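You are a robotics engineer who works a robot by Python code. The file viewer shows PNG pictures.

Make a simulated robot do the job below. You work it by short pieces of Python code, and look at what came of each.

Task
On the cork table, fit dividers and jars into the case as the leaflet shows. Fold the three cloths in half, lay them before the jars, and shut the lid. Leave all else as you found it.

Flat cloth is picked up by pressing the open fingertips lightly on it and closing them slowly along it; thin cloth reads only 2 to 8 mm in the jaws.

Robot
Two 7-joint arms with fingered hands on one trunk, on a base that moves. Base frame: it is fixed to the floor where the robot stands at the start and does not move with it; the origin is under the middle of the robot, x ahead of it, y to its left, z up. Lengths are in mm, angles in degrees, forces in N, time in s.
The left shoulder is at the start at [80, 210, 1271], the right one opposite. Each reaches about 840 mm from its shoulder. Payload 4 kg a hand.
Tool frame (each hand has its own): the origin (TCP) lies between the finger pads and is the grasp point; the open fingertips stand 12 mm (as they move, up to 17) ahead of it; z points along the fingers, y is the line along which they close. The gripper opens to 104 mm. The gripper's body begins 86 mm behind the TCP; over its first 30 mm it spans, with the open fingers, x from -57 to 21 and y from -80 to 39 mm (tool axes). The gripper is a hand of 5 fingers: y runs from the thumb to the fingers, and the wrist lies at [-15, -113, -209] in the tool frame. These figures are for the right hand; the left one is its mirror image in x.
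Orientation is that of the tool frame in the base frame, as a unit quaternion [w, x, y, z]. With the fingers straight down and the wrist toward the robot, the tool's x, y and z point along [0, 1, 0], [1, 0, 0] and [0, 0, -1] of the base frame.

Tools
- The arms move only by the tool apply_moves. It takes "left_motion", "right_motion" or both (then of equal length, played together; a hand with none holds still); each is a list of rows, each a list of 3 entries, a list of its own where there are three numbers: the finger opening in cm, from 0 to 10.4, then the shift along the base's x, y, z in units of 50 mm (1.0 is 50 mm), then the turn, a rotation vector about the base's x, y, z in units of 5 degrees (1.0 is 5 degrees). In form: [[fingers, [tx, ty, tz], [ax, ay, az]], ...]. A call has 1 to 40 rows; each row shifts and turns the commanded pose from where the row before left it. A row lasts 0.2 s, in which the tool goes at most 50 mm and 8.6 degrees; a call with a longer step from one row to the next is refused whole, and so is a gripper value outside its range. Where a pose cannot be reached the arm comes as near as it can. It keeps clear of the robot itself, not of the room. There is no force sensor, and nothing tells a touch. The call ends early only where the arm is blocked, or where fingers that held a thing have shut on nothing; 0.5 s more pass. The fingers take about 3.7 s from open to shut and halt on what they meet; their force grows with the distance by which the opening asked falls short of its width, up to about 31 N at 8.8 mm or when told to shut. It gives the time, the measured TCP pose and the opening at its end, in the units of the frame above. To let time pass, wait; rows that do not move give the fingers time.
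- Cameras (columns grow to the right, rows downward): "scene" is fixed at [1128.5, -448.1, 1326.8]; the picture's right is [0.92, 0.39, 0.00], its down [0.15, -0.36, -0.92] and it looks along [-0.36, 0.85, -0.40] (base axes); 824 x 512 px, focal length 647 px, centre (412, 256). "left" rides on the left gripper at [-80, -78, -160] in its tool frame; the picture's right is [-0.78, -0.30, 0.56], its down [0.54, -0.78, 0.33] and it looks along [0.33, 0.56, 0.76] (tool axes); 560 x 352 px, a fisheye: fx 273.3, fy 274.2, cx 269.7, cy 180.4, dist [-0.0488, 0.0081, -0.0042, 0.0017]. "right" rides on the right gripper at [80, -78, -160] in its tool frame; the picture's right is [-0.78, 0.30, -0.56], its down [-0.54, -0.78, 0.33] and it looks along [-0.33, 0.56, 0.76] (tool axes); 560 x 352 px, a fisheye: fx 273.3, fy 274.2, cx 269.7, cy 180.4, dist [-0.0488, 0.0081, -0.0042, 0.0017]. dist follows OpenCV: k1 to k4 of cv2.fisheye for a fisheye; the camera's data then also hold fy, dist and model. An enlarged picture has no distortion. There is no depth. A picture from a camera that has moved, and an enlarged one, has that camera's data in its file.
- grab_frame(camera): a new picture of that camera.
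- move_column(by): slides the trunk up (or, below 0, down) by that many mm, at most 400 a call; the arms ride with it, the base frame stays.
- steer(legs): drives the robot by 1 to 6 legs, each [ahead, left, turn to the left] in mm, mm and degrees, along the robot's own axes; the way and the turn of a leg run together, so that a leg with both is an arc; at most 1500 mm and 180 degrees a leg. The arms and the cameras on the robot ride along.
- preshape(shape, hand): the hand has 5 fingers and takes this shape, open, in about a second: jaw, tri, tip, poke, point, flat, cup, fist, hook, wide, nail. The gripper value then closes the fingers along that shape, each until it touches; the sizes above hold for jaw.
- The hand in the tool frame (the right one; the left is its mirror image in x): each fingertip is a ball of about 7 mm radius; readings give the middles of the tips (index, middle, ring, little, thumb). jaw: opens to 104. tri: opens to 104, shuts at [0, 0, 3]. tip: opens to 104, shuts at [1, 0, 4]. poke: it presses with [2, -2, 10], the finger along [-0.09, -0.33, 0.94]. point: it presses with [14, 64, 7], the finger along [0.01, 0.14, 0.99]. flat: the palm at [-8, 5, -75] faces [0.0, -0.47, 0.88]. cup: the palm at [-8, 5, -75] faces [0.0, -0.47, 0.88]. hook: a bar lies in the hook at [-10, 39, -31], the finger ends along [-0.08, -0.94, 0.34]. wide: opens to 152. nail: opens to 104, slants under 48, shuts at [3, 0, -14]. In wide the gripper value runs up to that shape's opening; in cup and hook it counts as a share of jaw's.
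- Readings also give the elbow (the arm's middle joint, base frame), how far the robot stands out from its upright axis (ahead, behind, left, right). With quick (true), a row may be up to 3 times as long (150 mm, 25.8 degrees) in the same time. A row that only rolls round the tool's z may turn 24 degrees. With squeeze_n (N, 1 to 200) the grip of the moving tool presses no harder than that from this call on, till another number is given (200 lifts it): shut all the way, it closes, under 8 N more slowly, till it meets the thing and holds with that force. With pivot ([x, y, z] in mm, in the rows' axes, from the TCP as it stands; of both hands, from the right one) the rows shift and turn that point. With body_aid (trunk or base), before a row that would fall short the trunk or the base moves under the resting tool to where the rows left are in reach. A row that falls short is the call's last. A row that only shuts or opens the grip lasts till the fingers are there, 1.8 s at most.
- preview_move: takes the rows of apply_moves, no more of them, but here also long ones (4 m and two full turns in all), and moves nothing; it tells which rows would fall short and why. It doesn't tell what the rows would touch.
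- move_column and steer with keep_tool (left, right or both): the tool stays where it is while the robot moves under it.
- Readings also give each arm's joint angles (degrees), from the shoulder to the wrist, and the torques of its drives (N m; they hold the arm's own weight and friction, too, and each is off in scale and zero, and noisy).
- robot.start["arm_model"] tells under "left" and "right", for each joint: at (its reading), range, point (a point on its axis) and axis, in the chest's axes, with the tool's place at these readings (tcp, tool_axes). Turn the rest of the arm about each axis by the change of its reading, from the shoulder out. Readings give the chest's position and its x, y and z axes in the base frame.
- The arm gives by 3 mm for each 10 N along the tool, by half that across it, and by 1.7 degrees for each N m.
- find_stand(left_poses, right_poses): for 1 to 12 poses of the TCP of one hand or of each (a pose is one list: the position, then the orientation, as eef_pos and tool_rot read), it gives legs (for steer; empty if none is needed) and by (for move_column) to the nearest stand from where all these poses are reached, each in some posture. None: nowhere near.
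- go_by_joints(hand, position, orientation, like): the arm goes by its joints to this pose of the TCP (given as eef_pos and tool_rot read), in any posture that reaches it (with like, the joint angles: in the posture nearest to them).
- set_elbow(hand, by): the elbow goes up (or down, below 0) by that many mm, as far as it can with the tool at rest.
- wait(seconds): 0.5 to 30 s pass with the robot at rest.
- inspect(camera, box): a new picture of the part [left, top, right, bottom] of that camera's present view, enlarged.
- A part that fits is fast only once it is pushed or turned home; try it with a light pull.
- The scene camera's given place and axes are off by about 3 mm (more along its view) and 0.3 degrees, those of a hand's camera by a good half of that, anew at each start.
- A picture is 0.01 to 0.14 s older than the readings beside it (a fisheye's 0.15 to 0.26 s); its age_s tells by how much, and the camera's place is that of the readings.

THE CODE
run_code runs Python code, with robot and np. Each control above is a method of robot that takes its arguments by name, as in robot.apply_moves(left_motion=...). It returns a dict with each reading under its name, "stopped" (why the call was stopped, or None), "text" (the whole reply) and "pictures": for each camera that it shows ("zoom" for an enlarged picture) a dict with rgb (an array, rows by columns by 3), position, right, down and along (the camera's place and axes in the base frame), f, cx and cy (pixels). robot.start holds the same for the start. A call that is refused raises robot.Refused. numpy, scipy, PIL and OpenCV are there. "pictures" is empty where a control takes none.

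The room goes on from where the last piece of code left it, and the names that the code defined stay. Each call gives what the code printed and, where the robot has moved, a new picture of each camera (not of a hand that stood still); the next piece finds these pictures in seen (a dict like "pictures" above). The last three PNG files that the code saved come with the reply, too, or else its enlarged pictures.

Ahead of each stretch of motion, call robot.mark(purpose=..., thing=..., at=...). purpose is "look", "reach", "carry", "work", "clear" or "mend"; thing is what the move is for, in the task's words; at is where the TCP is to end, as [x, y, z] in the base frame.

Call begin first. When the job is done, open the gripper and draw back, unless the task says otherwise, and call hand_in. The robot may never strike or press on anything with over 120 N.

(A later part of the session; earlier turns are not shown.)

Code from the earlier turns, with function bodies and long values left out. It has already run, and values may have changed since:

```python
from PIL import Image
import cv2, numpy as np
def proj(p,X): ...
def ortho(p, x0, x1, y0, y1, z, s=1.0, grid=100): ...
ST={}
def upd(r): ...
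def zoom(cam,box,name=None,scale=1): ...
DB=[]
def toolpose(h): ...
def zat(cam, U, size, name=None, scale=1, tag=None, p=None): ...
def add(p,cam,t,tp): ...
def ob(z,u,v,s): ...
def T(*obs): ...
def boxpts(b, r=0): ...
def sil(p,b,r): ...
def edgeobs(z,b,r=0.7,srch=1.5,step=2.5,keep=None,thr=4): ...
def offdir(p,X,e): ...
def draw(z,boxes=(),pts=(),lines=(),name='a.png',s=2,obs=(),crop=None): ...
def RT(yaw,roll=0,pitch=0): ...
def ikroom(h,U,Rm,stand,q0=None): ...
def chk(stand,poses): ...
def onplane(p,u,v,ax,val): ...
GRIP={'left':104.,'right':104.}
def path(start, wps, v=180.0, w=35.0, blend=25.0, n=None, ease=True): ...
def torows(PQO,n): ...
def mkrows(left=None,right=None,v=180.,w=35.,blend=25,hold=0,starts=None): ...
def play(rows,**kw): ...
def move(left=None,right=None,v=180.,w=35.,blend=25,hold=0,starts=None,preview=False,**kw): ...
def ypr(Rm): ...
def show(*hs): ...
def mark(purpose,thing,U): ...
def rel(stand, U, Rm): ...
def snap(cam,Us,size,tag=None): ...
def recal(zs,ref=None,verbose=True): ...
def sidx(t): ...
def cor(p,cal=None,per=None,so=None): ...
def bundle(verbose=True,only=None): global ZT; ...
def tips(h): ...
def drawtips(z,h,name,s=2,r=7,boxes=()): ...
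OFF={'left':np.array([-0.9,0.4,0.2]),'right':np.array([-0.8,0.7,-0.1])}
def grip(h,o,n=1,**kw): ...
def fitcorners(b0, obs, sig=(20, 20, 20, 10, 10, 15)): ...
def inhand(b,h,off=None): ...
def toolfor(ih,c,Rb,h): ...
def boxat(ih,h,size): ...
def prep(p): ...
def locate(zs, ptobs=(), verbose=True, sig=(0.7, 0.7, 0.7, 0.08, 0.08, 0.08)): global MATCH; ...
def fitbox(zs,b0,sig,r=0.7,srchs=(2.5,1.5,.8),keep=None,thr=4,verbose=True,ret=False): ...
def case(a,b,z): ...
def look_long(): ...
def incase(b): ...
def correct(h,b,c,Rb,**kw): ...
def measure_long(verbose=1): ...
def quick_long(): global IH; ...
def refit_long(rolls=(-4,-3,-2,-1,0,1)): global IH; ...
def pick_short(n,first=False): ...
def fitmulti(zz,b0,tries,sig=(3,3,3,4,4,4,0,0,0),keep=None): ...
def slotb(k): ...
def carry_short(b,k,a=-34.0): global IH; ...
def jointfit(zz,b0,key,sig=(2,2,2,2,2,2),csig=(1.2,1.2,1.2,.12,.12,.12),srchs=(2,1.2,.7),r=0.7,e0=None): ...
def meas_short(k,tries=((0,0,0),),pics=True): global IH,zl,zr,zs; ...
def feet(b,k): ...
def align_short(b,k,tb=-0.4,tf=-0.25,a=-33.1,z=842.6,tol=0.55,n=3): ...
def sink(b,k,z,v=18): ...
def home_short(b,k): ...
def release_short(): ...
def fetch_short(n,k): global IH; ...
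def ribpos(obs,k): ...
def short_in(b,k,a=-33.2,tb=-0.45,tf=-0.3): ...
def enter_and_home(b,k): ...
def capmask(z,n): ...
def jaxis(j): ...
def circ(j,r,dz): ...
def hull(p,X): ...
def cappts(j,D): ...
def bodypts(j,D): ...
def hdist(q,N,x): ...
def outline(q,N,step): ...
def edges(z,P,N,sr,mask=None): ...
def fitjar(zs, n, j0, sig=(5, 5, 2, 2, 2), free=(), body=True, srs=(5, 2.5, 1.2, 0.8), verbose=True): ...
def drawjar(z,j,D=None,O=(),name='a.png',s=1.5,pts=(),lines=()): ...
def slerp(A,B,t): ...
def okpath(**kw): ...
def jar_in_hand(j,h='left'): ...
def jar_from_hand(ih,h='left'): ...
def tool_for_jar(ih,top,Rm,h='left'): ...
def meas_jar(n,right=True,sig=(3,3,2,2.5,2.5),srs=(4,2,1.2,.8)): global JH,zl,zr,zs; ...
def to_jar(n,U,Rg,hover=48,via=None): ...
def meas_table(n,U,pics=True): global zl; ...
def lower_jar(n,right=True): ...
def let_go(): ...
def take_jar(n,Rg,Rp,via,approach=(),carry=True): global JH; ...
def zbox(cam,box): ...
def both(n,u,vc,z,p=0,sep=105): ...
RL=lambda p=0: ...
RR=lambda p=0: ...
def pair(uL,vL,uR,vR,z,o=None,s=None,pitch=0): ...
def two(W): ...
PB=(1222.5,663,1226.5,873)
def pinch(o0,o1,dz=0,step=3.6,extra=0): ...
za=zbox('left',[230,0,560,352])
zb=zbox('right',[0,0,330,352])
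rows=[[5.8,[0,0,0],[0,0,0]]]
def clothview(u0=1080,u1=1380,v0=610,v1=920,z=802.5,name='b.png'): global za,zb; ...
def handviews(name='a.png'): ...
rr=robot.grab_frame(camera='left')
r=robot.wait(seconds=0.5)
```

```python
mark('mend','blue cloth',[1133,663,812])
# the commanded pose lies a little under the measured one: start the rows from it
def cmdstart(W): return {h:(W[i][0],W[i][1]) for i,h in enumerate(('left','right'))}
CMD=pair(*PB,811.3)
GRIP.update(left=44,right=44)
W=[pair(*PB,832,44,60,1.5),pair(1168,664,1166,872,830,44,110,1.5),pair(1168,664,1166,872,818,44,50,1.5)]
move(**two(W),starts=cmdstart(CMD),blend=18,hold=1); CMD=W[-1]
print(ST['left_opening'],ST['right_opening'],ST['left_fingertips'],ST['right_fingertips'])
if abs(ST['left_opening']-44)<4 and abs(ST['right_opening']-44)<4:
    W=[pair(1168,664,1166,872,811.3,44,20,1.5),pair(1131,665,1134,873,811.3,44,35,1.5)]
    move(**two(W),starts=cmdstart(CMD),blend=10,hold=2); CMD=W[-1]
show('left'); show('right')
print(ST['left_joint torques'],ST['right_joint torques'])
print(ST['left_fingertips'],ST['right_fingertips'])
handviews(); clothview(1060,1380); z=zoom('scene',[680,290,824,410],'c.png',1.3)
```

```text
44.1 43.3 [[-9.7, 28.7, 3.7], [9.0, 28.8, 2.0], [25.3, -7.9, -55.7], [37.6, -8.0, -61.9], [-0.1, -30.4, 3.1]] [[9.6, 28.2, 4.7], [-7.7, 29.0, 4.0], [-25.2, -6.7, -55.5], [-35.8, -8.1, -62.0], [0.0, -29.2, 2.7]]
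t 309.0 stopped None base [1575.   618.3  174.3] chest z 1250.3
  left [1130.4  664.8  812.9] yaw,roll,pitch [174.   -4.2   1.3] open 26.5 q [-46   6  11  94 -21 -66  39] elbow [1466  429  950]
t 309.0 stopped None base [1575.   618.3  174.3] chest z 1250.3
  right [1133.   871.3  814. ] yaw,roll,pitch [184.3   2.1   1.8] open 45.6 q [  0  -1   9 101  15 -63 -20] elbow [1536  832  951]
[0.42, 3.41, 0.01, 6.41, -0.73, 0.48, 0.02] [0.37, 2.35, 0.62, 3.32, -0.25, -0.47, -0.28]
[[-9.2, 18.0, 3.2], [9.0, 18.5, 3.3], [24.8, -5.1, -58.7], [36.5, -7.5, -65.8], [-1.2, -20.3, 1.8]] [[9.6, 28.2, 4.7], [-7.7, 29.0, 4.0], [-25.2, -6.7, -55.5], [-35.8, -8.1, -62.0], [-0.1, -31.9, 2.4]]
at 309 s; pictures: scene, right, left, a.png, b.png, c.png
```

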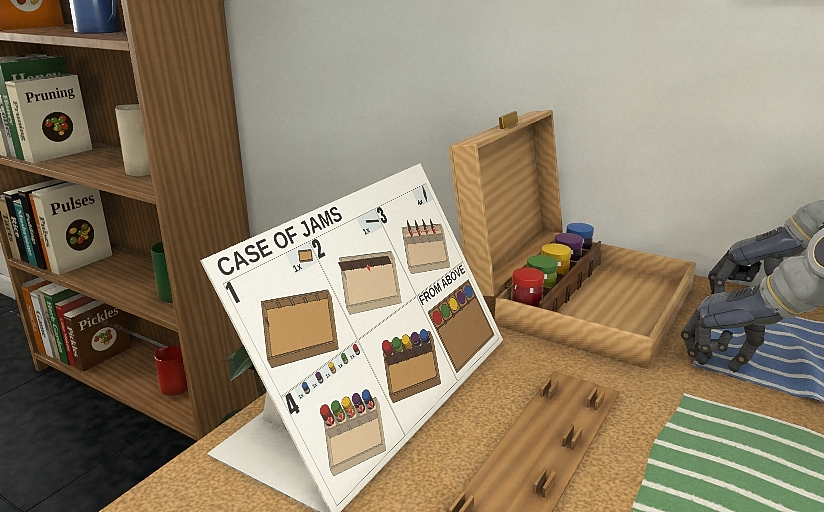

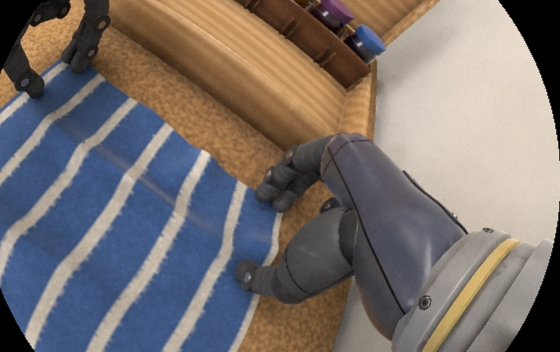

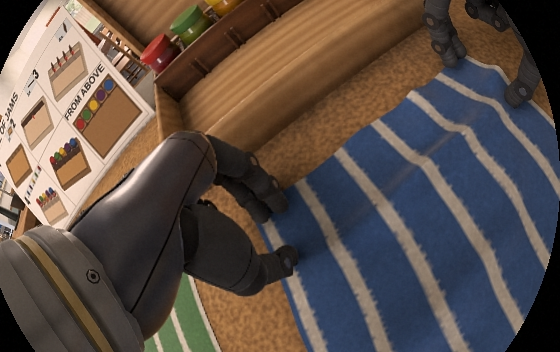

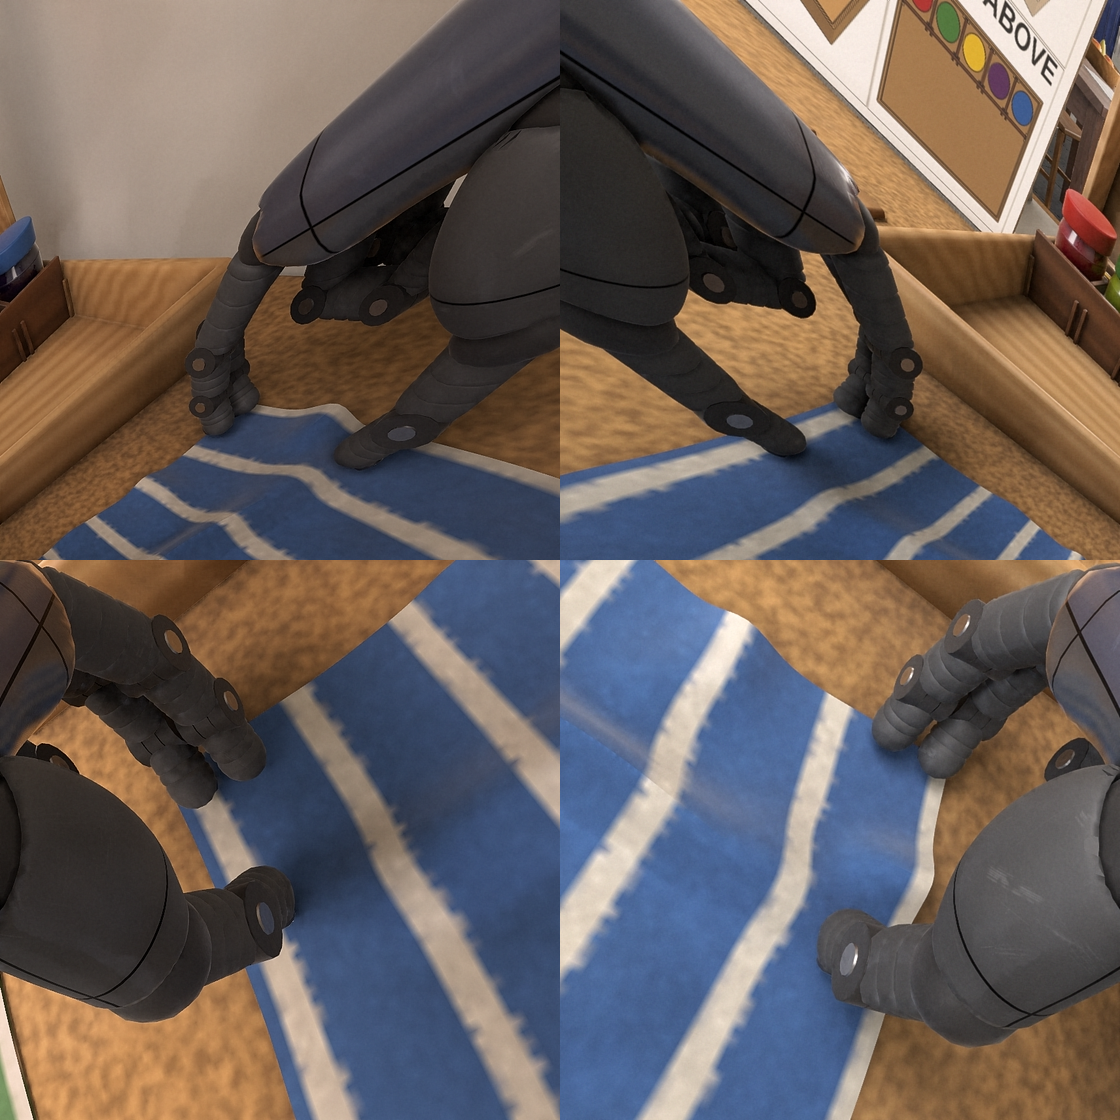

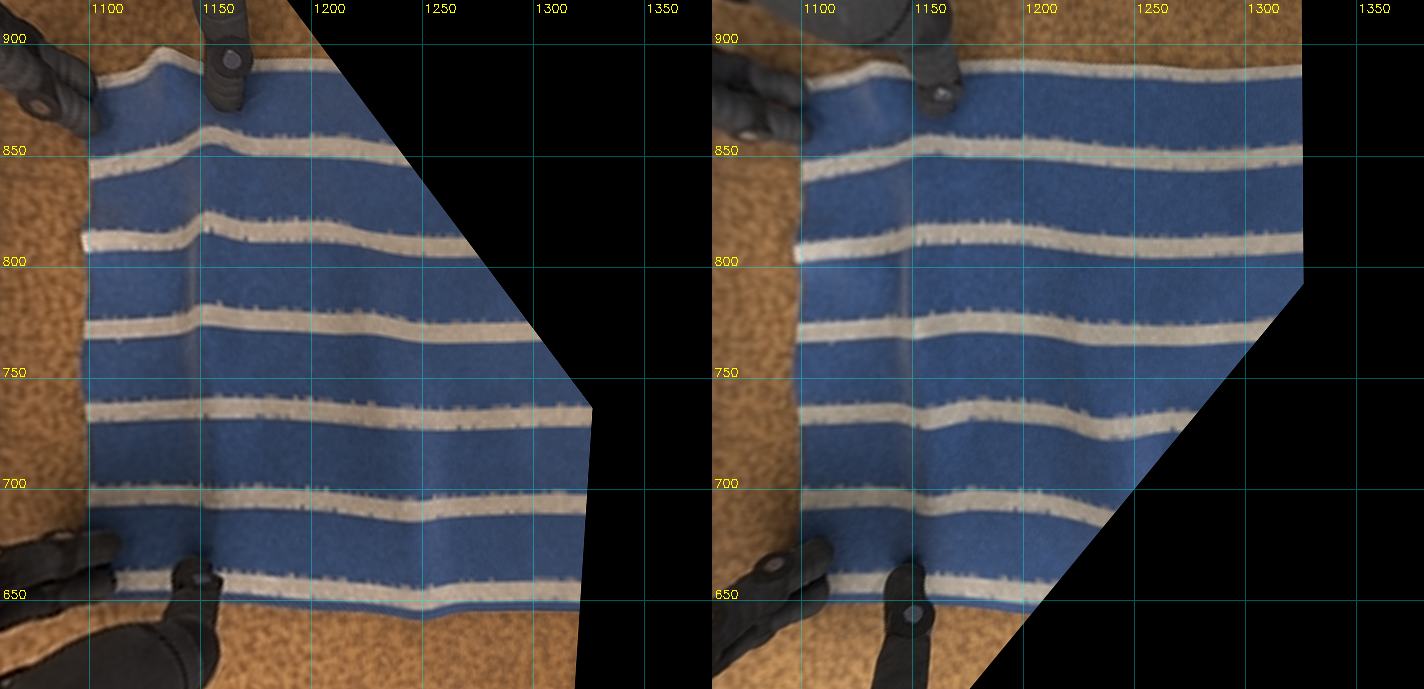

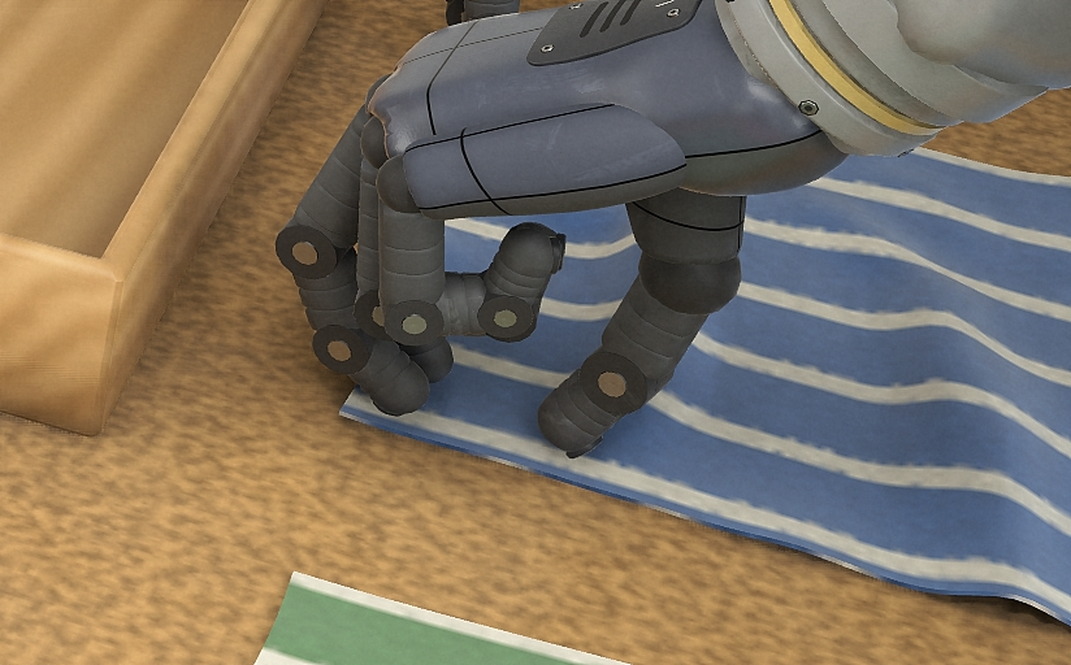

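```python
TL=tips('left')+OFF['left']; TRt=tips('right')+OFF['right']; print(TL.round(1),TRt.round(1))
z1=zat('scene',(TL[1]+TL[4])/2-[0,0,2],75)
draw(z1,pts=TL,lines=[((TL[4][0]-20,TL[4][1],802.5),(TL[4][0]+20,TL[4][1],802.5)),((TL[1][0]-15,TL[1][1],802.5),(TL[1][0]+15,TL[1][1],802.5))],name='a.png',s=1.6)
z2=zat('right',(TL[1]+TL[4])/2,70)
draw(z2,pts=TL,lines=[((TL[4][0]-20,TL[4][1],802.5),(TL[4][0]+20,TL[4][1],802.5)),((TL[0][0]-15,TL[0][1],802.5),(TL[0][0]+15,TL[0][1],802.5))],name='b.png',s=2)
z3=zat('left',(TRt[1]+TRt[4])/2,80)
draw(z3,pts=TRt,lines=[((TRt[4][0]-20,TRt[4][1],802.5),(TRt[4][0]+20,TRt[4][1],802.5)),((TRt[0][0]-15,TRt[0][1],802.5),(TRt[0][0]+15,TRt[0][1],802.5))],name='c.png',s=2)
```

```text
[[1112.6  676.4  811. ]
 [1110.1  658.4  809.6]
 [1132.9  635.7  869.7]
 [1134.1  623.3  875.9]
 [1149.8  664.4  810.9]] [[1104.7  860.1  810.4]
 [1102.6  877.3  810.5]
 [1138.5  899.8  868.2]
 [1139.3  910.7  874.3]
 [1163.9  874.4  810.5]]
at 309 s; pictures: a.png, b.png, c.png
```

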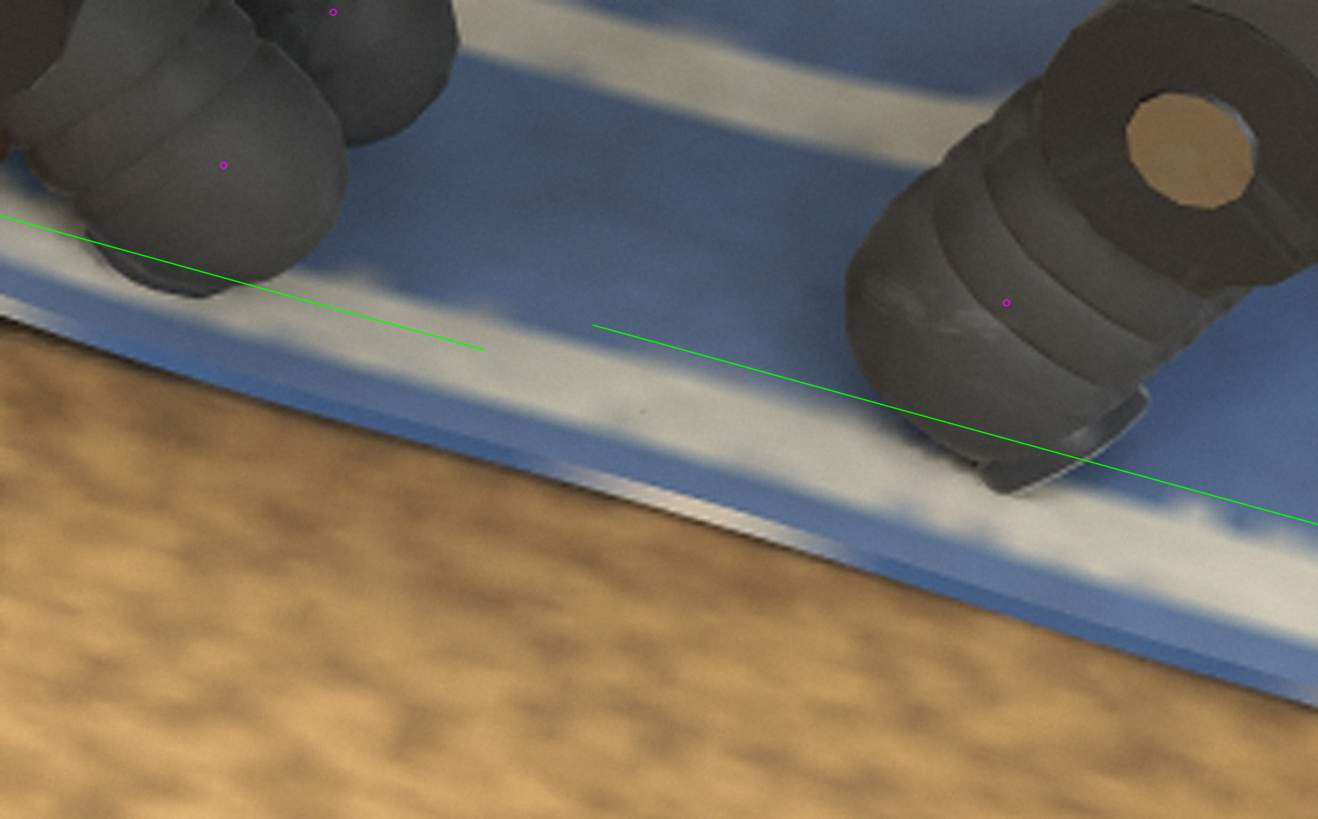

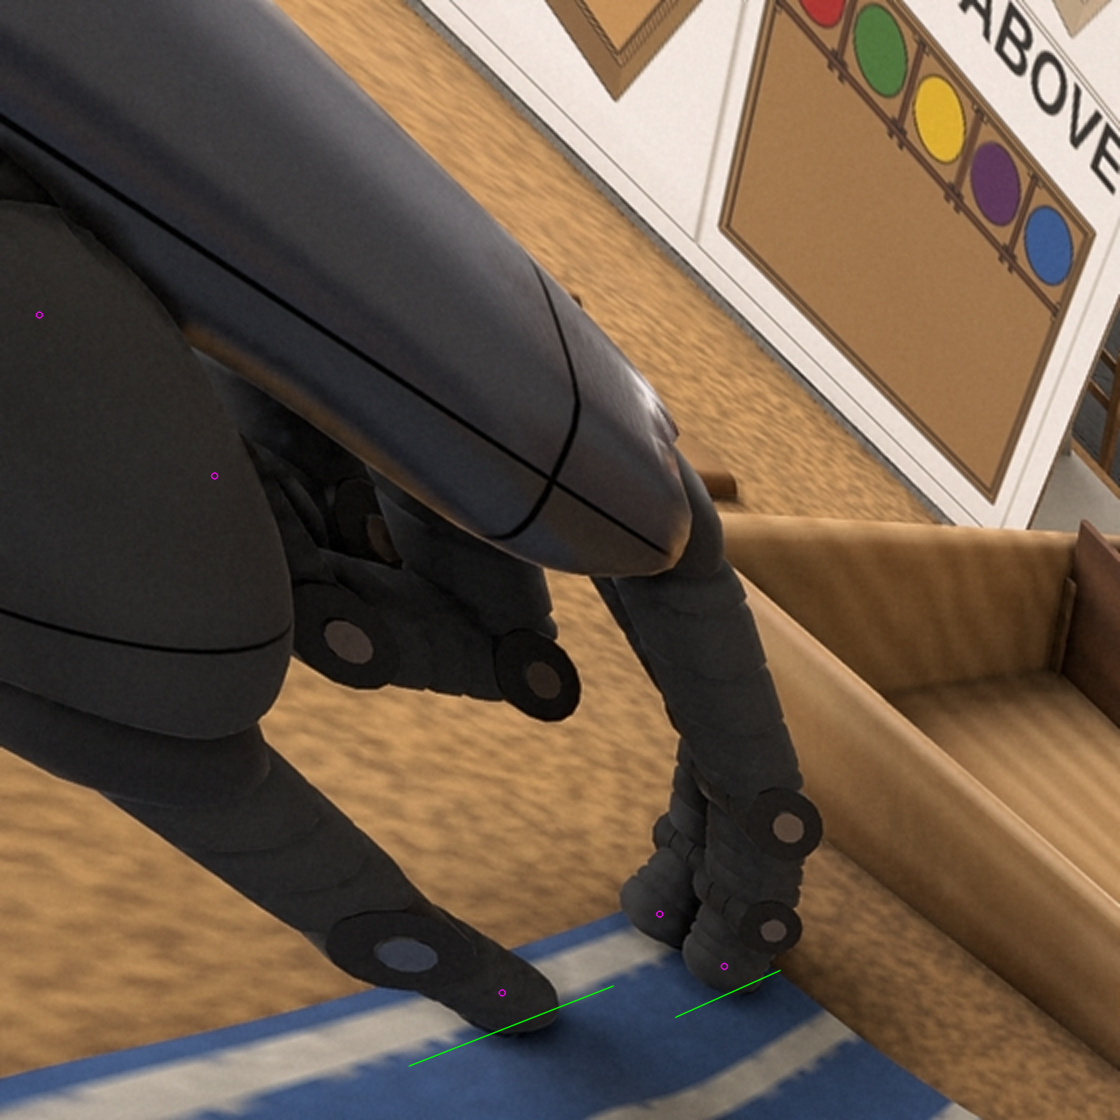

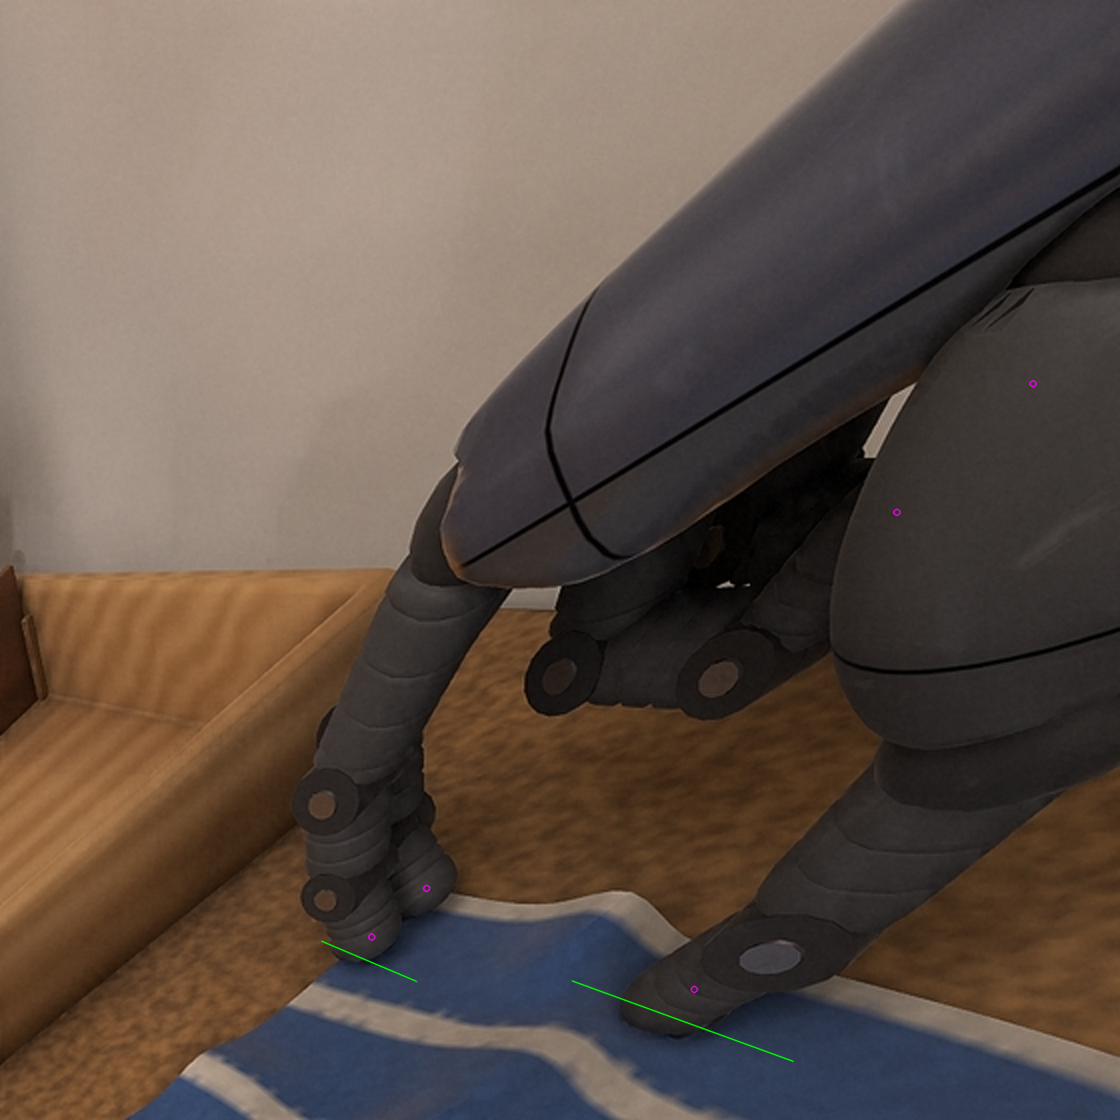

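```python
def pair(uL,vL,uR,vR,z,o=None,s=None,pitch=(2.0,1.1)):
    if np.isscalar(pitch): pitch=(pitch,pitch)
    zL,zR=(z,z) if np.isscalar(z) else z
    a=(np.array([uL,vL,zL])-OFF['left']*[1,1,0],RL(pitch[0]),o); b=(np.array([uR,vR,zR])-OFF['right']*[1,1,0],RR(pitch[1]),o)
    return (a+((s,) if s else ()),b+((s,) if s else ()))
def go2(W,**kw):
    global CMD
    r=move(**two(W),starts=cmdstart(CMD),**kw); CMD=W[-1]; return r
mark('reach','blue cloth',[1218,665,812])
go2([pair(1131,665,1134,873,832,44,60),pair(1218,665,1220,873,836,46,140)],blend=18,hold=2)
show('left'); show('right')
clothview(1060,1380); z=zoom('scene',[680,290,824,410],'c.png',1.3)
```

```text
t 311.8 stopped None base [1575.2  618.3  174.3] chest z 1250.2
  left [1218.3  664.5  835.3] yaw,roll,pitch [174.   -4.    1.9] open 45.1 q [-54  -5   2 108 -28 -75  53] elbow [1494  381  953]
t 311.8 stopped None base [1575.2  618.3  174.3] chest z 1250.2
  right [1221.1  871.8  836.3] yaw,roll,pitch [184.3   1.9   1. ] open 45.6 q [  1 -17  10 117  18 -66 -22] elbow [1617  821  970]
at 312 s; pictures: scene, right, left, b.png, c.png
```

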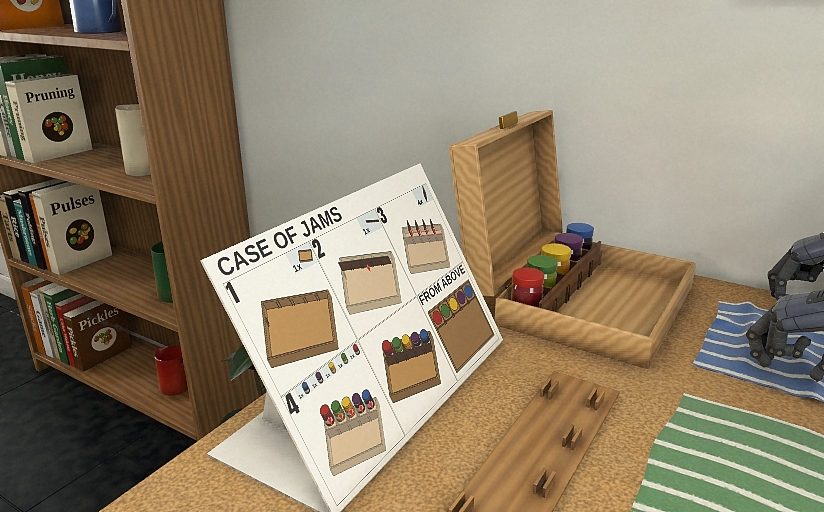

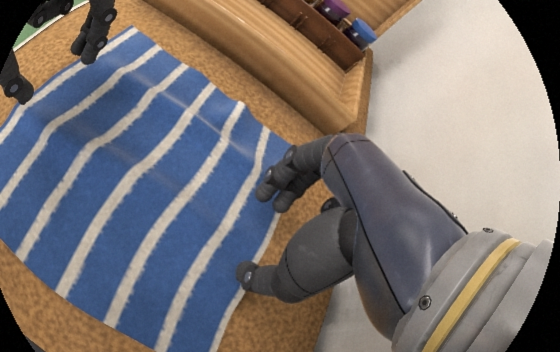

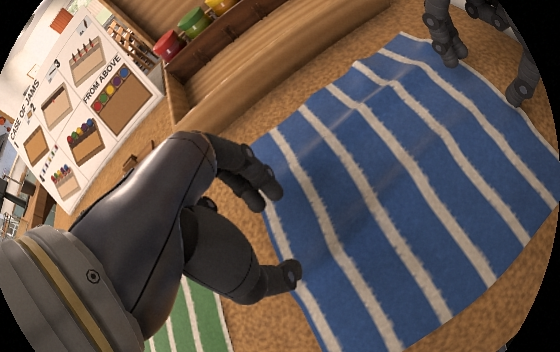

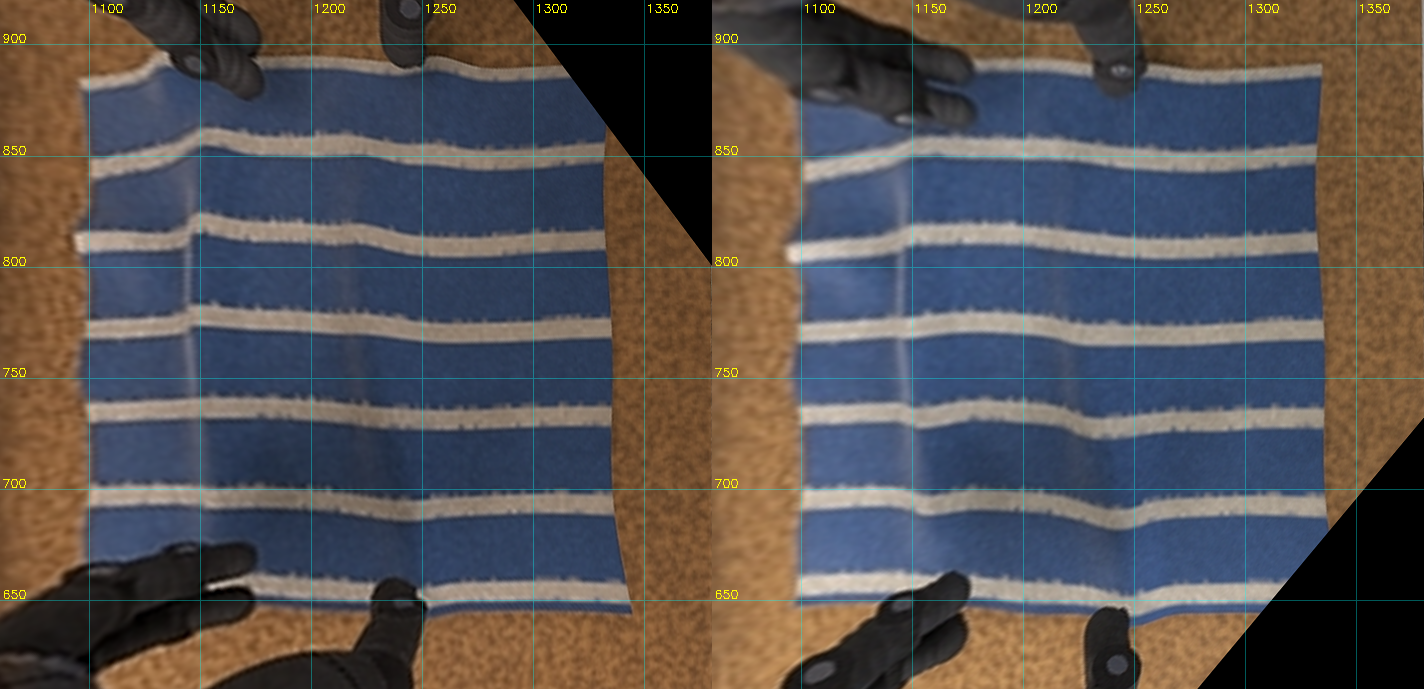

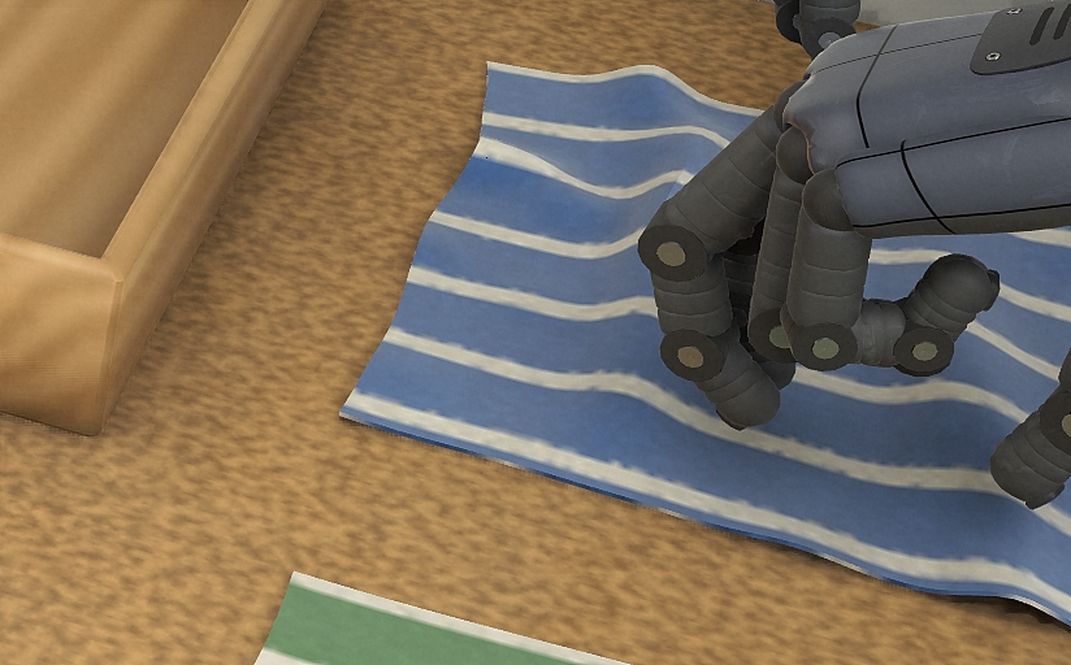

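```python
print([(z['id'],z['cam'],z['t'],round(z['f'])) for z in DB if 297<z['t']<305])
def bestz(cam,t,U):
    c=[z for z in DB if z['cam']==cam and abs(z['t']-t)<.05 and 20<proj(cor(z),U)[0][0]<540 and 20<proj(cor(z),U)[0][1]<540]
    return max(c,key=lambda z:z['f'])
rowsim=[]
for cam,v0 in (('left',640),('right',825)):
    ims=[]
    for t in (297.8,301.8,303.9):
        z=bestz(cam,t,[1222,v0+40,802]); ims.append(ortho(cor(z),1160,1300,v0,v0+70,802.5,0.2,10))
    rowsim.append(np.vstack(ims))
Image.fromarray(np.hstack(rowsim)).save('a.png')
```

```text
[(330, 'left', 297.8, 590), (331, 'right', 297.8, 588), (332, 'left', 301.8, 131), (333, 'right', 301.8, 131), (334, 'left', 301.8, 208), (335, 'right', 301.8, 263), (336, 'left', 301.8, 663), (337, 'right', 301.8, 662), (338, 'left', 301.8, 131), (339, 'right', 301.8, 131), (340, 'left', 303.9, 721), (341, 'right', 303.9, 715), (342, 'left', 303.9, 131), (343, 'right', 303.9, 131), (344, 'left', 304.5, 722), (345, 'right', 304.5, 716), (346, 'left', 304.5, 131), (347, 'right', 304.5, 131)]
at 312 s; pictures: a.png
```

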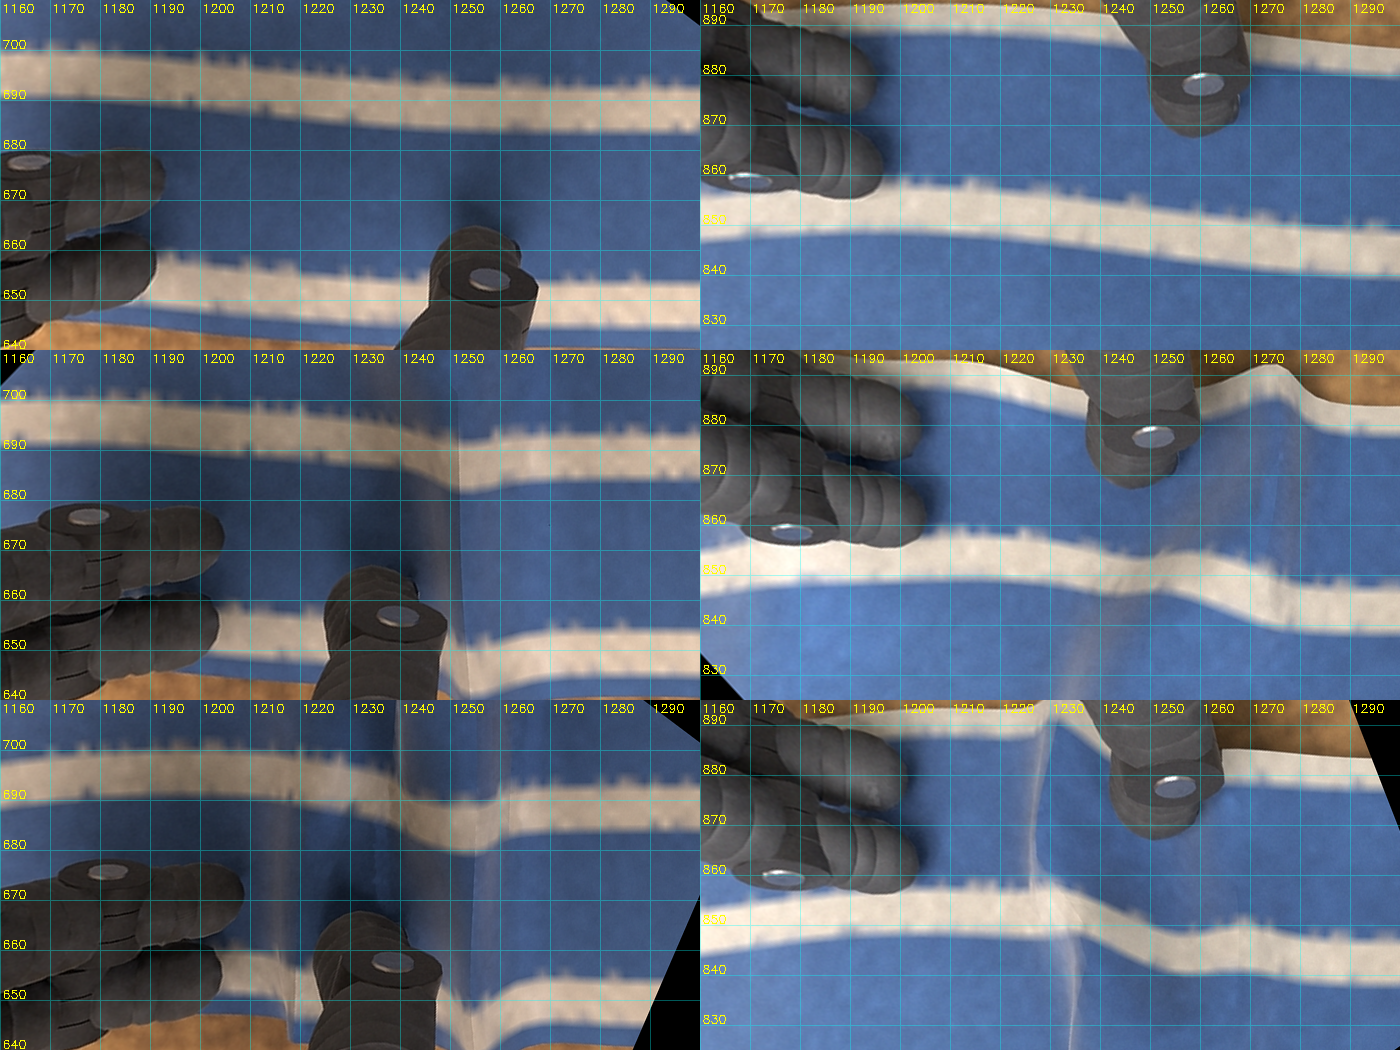

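```python
PB=(1221.5,666.5,1212,873)
mark('reach','blue cloth',[1221.5,666.5,812])
go2([pair(*PB,826,62,30,(2.3,1.2))],blend=10,hold=2)
print(ST['left_opening'],ST['right_opening'])
go2([pair(*PB,818,62,40,(2.3,1.2)),pair(*PB,(810.0,810.5),62,18,(2.3,1.2))],blend=8,hold=1)
show('left'); show('right'); print(ST['left_joint torques'],ST['right_joint torques']); print(ST['left_fingertips'],ST['right_fingertips'])
mark('work','blue cloth',toolpose('left')[0])
rows=[[0.0,[0,0,0],[0,0,0]]]*2
r=play(dict(left_motion=rows,right_motion=rows)); GRIP.update(left=0,right=0)
show('left'); show('right'); print(ST['left_joint torques'],ST['right_joint torques']); print(ST['left_fingertips'],ST['right_fingertips'])
handviews(); clothview(1060,1380); z=zoom('scene',[700,300,824,410],'c.png',1.3)
```

```text
59.0 61.9
t 314.3 stopped None base [1575.2  618.3  174.3] chest z 1250.4
  left [1221.6  667.   814. ] yaw,roll,pitch [174.   -4.2   1.9] open 62.2 q [-54  -6   2 104 -29 -72  56] elbow [1495  376  954]
t 314.3 stopped None base [1575.2  618.3  174.3] chest z 1250.4
  right [1212.4  871.6  813.2] yaw,roll,pitch [184.3   1.9   0.6] open 62.2 q [  1 -16  10 112  18 -62 -23] elbow [1612  822  968]
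[0.18, 1.23, -0.22, 3.65, 0.13, -0.22, -0.1] [0.16, 0.19, 0.28, 3.44, 0.0, 0.19, -0.23]
[[-9.4, 37.3, 4.6], [8.8, 37.7, 4.2], [25.3, -7.5, -56.6], [36.8, -8.6, -62.6], [1.5, -38.6, 3.5]] [[9.7, 38.6, 3.6], [-7.9, 38.3, 3.5], [-25.2, -6.7, -55.5], [-35.8, -8.1, -62.0], [0.0, -40.2, 3.4]]
STOPPED stopped in row 2 (right hand): the held thing left the tool; the commanded pose is now the measured one
t 319.1 stopped stopped in row 2 (right hand): the held thing left the tool; the commanded pose is now the measured one base [1575.2  618.3  174.3] chest z 1250.2
  left [1222.4  666.4  810.1] yaw,roll,pitch [174.   -4.    2.2] open 0.0 q [-54  -6   1 104 -29 -71  56] elbow [1497  375  954]
t 319.1 stopped stopped in row 2 (right hand): the held thing left the tool; the commanded pose is now the measured one base [1575.2  618.3  174.3] chest z 1250.2
  right [1212.1  873.8  814.6] yaw,roll,pitch [184.1   1.4   1.3] open 0.0 q [  1 -17  10 113  18 -61 -23] elbow [1614  822  969]
[0.31, 3.24, 0.06, 7.54, -0.91, 0.67, 0.06] [-0.35, 0.79, -0.18, 4.77, 0.46, 0.4, -0.13]
[[-8.1, -2.7, 1.4], [9.5, -9.7, -1.7], [25.0, -3.8, -64.5], [36.9, -5.7, -69.7], [0.3, -8.7, -0.6]] [[9.1, -1.6, 2.4], [-8.8, 3.3, 5.2], [-25.5, -7.1, -56.5], [-35.5, -9.1, -61.9], [0.2, 2.2, 0.6]]
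at 319 s; pictures: scene, right, left, a.png, b.png, c.png
```

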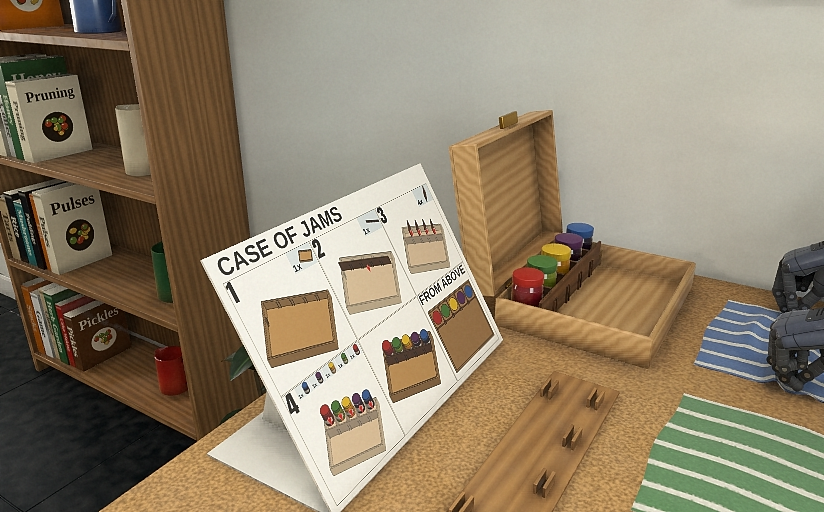

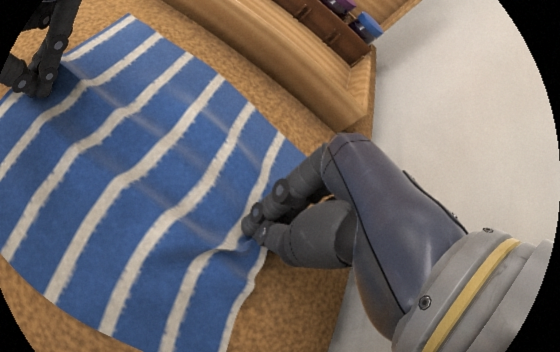

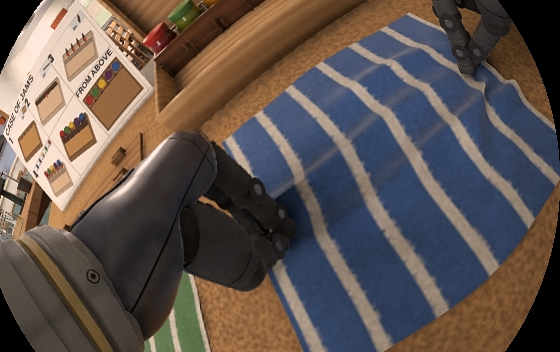

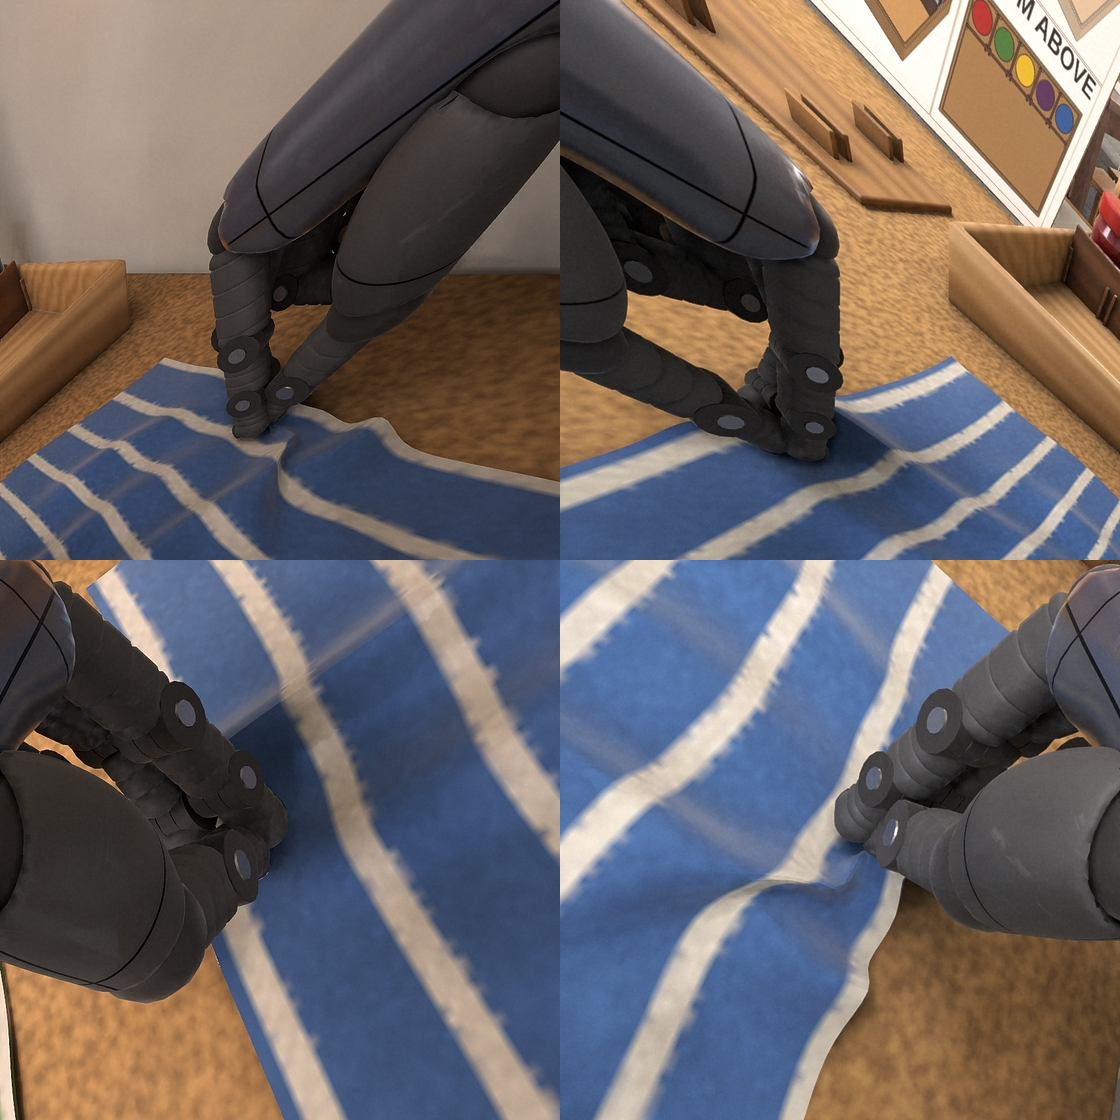

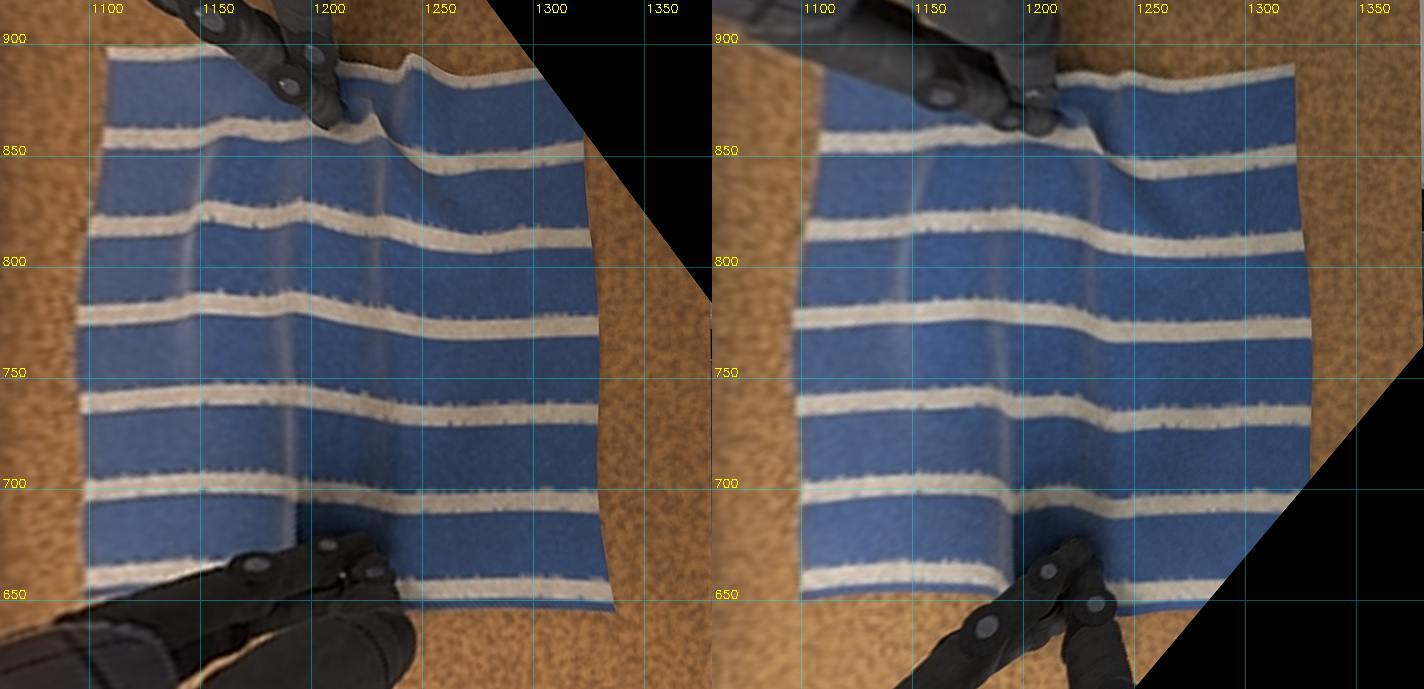

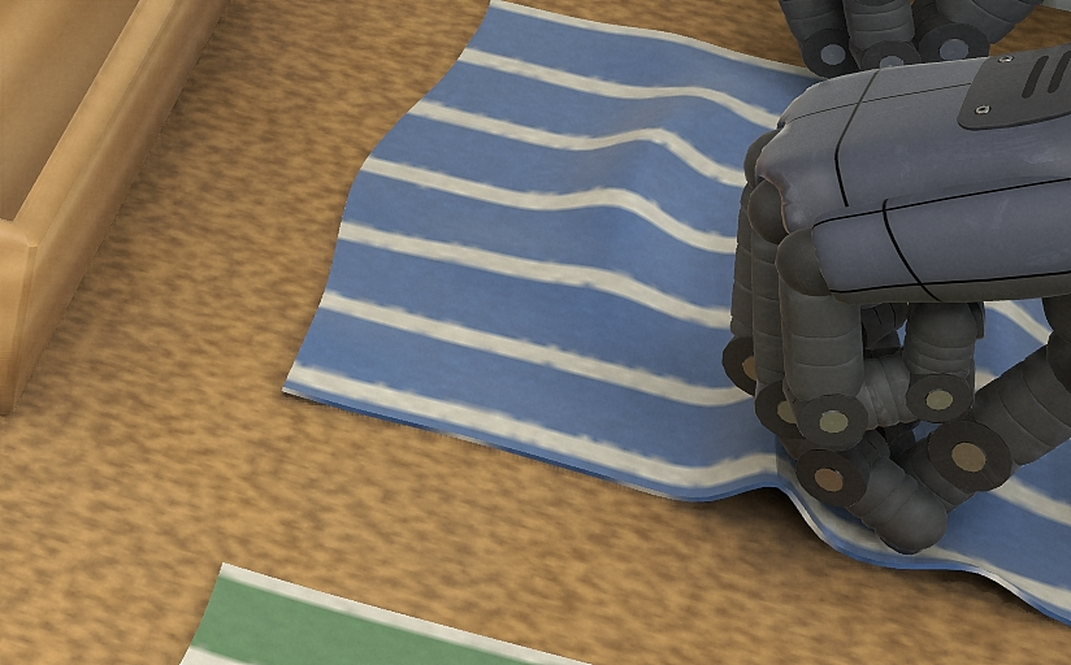

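```python
mark('mend','blue cloth',[1211,667,812])
CMD=((*toolpose('left'),0),(*toolpose('right'),0))
go2([pair(1221.5,666.5,1212,873,819,8,25,0.3),pair(1212,667,1214,874,824,36,12,0.3),pair(1212,667,1214,874,826,60,3,0.3)],blend=8,hold=2)
show('left'); show('right'); print(ST['left_fingertips'],ST['right_fingertips'])
handviews(); clothview(1060,1380); z=zoom('scene',[700,300,824,410],'c.png',1.3)
```

```text
t 322.6 stopped None base [1575.2  618.3  174.3] chest z 1250.2
  left [1212.2  666.5  825.8] yaw,roll,pitch [174.   -3.9   0.4] open 59.0 q [-52  -4   3 105 -26 -74  51] elbow [1490  388  952]
t 322.6 stopped None base [1575.2  618.3  174.3] chest z 1250.2
  right [1214.1  873.   823.8] yaw,roll,pitch [184.2   2.    0.3] open 58.2 q [  1 -16  10 114  18 -64 -22] elbow [1610  822  967]
[[-8.8, 36.2, 3.5], [8.0, 36.0, 4.6], [25.3, -7.3, -55.3], [37.3, -8.2, -61.9], [-0.4, -38.2, 2.6]] [[9.0, 37.0, 3.9], [-7.4, 36.2, 3.6], [-25.2, -6.3, -54.8], [-35.5, -9.1, -61.9], [0.0, -39.5, 2.7]]
at 323 s; pictures: scene, right, left, a.png, b.png, c.png
```

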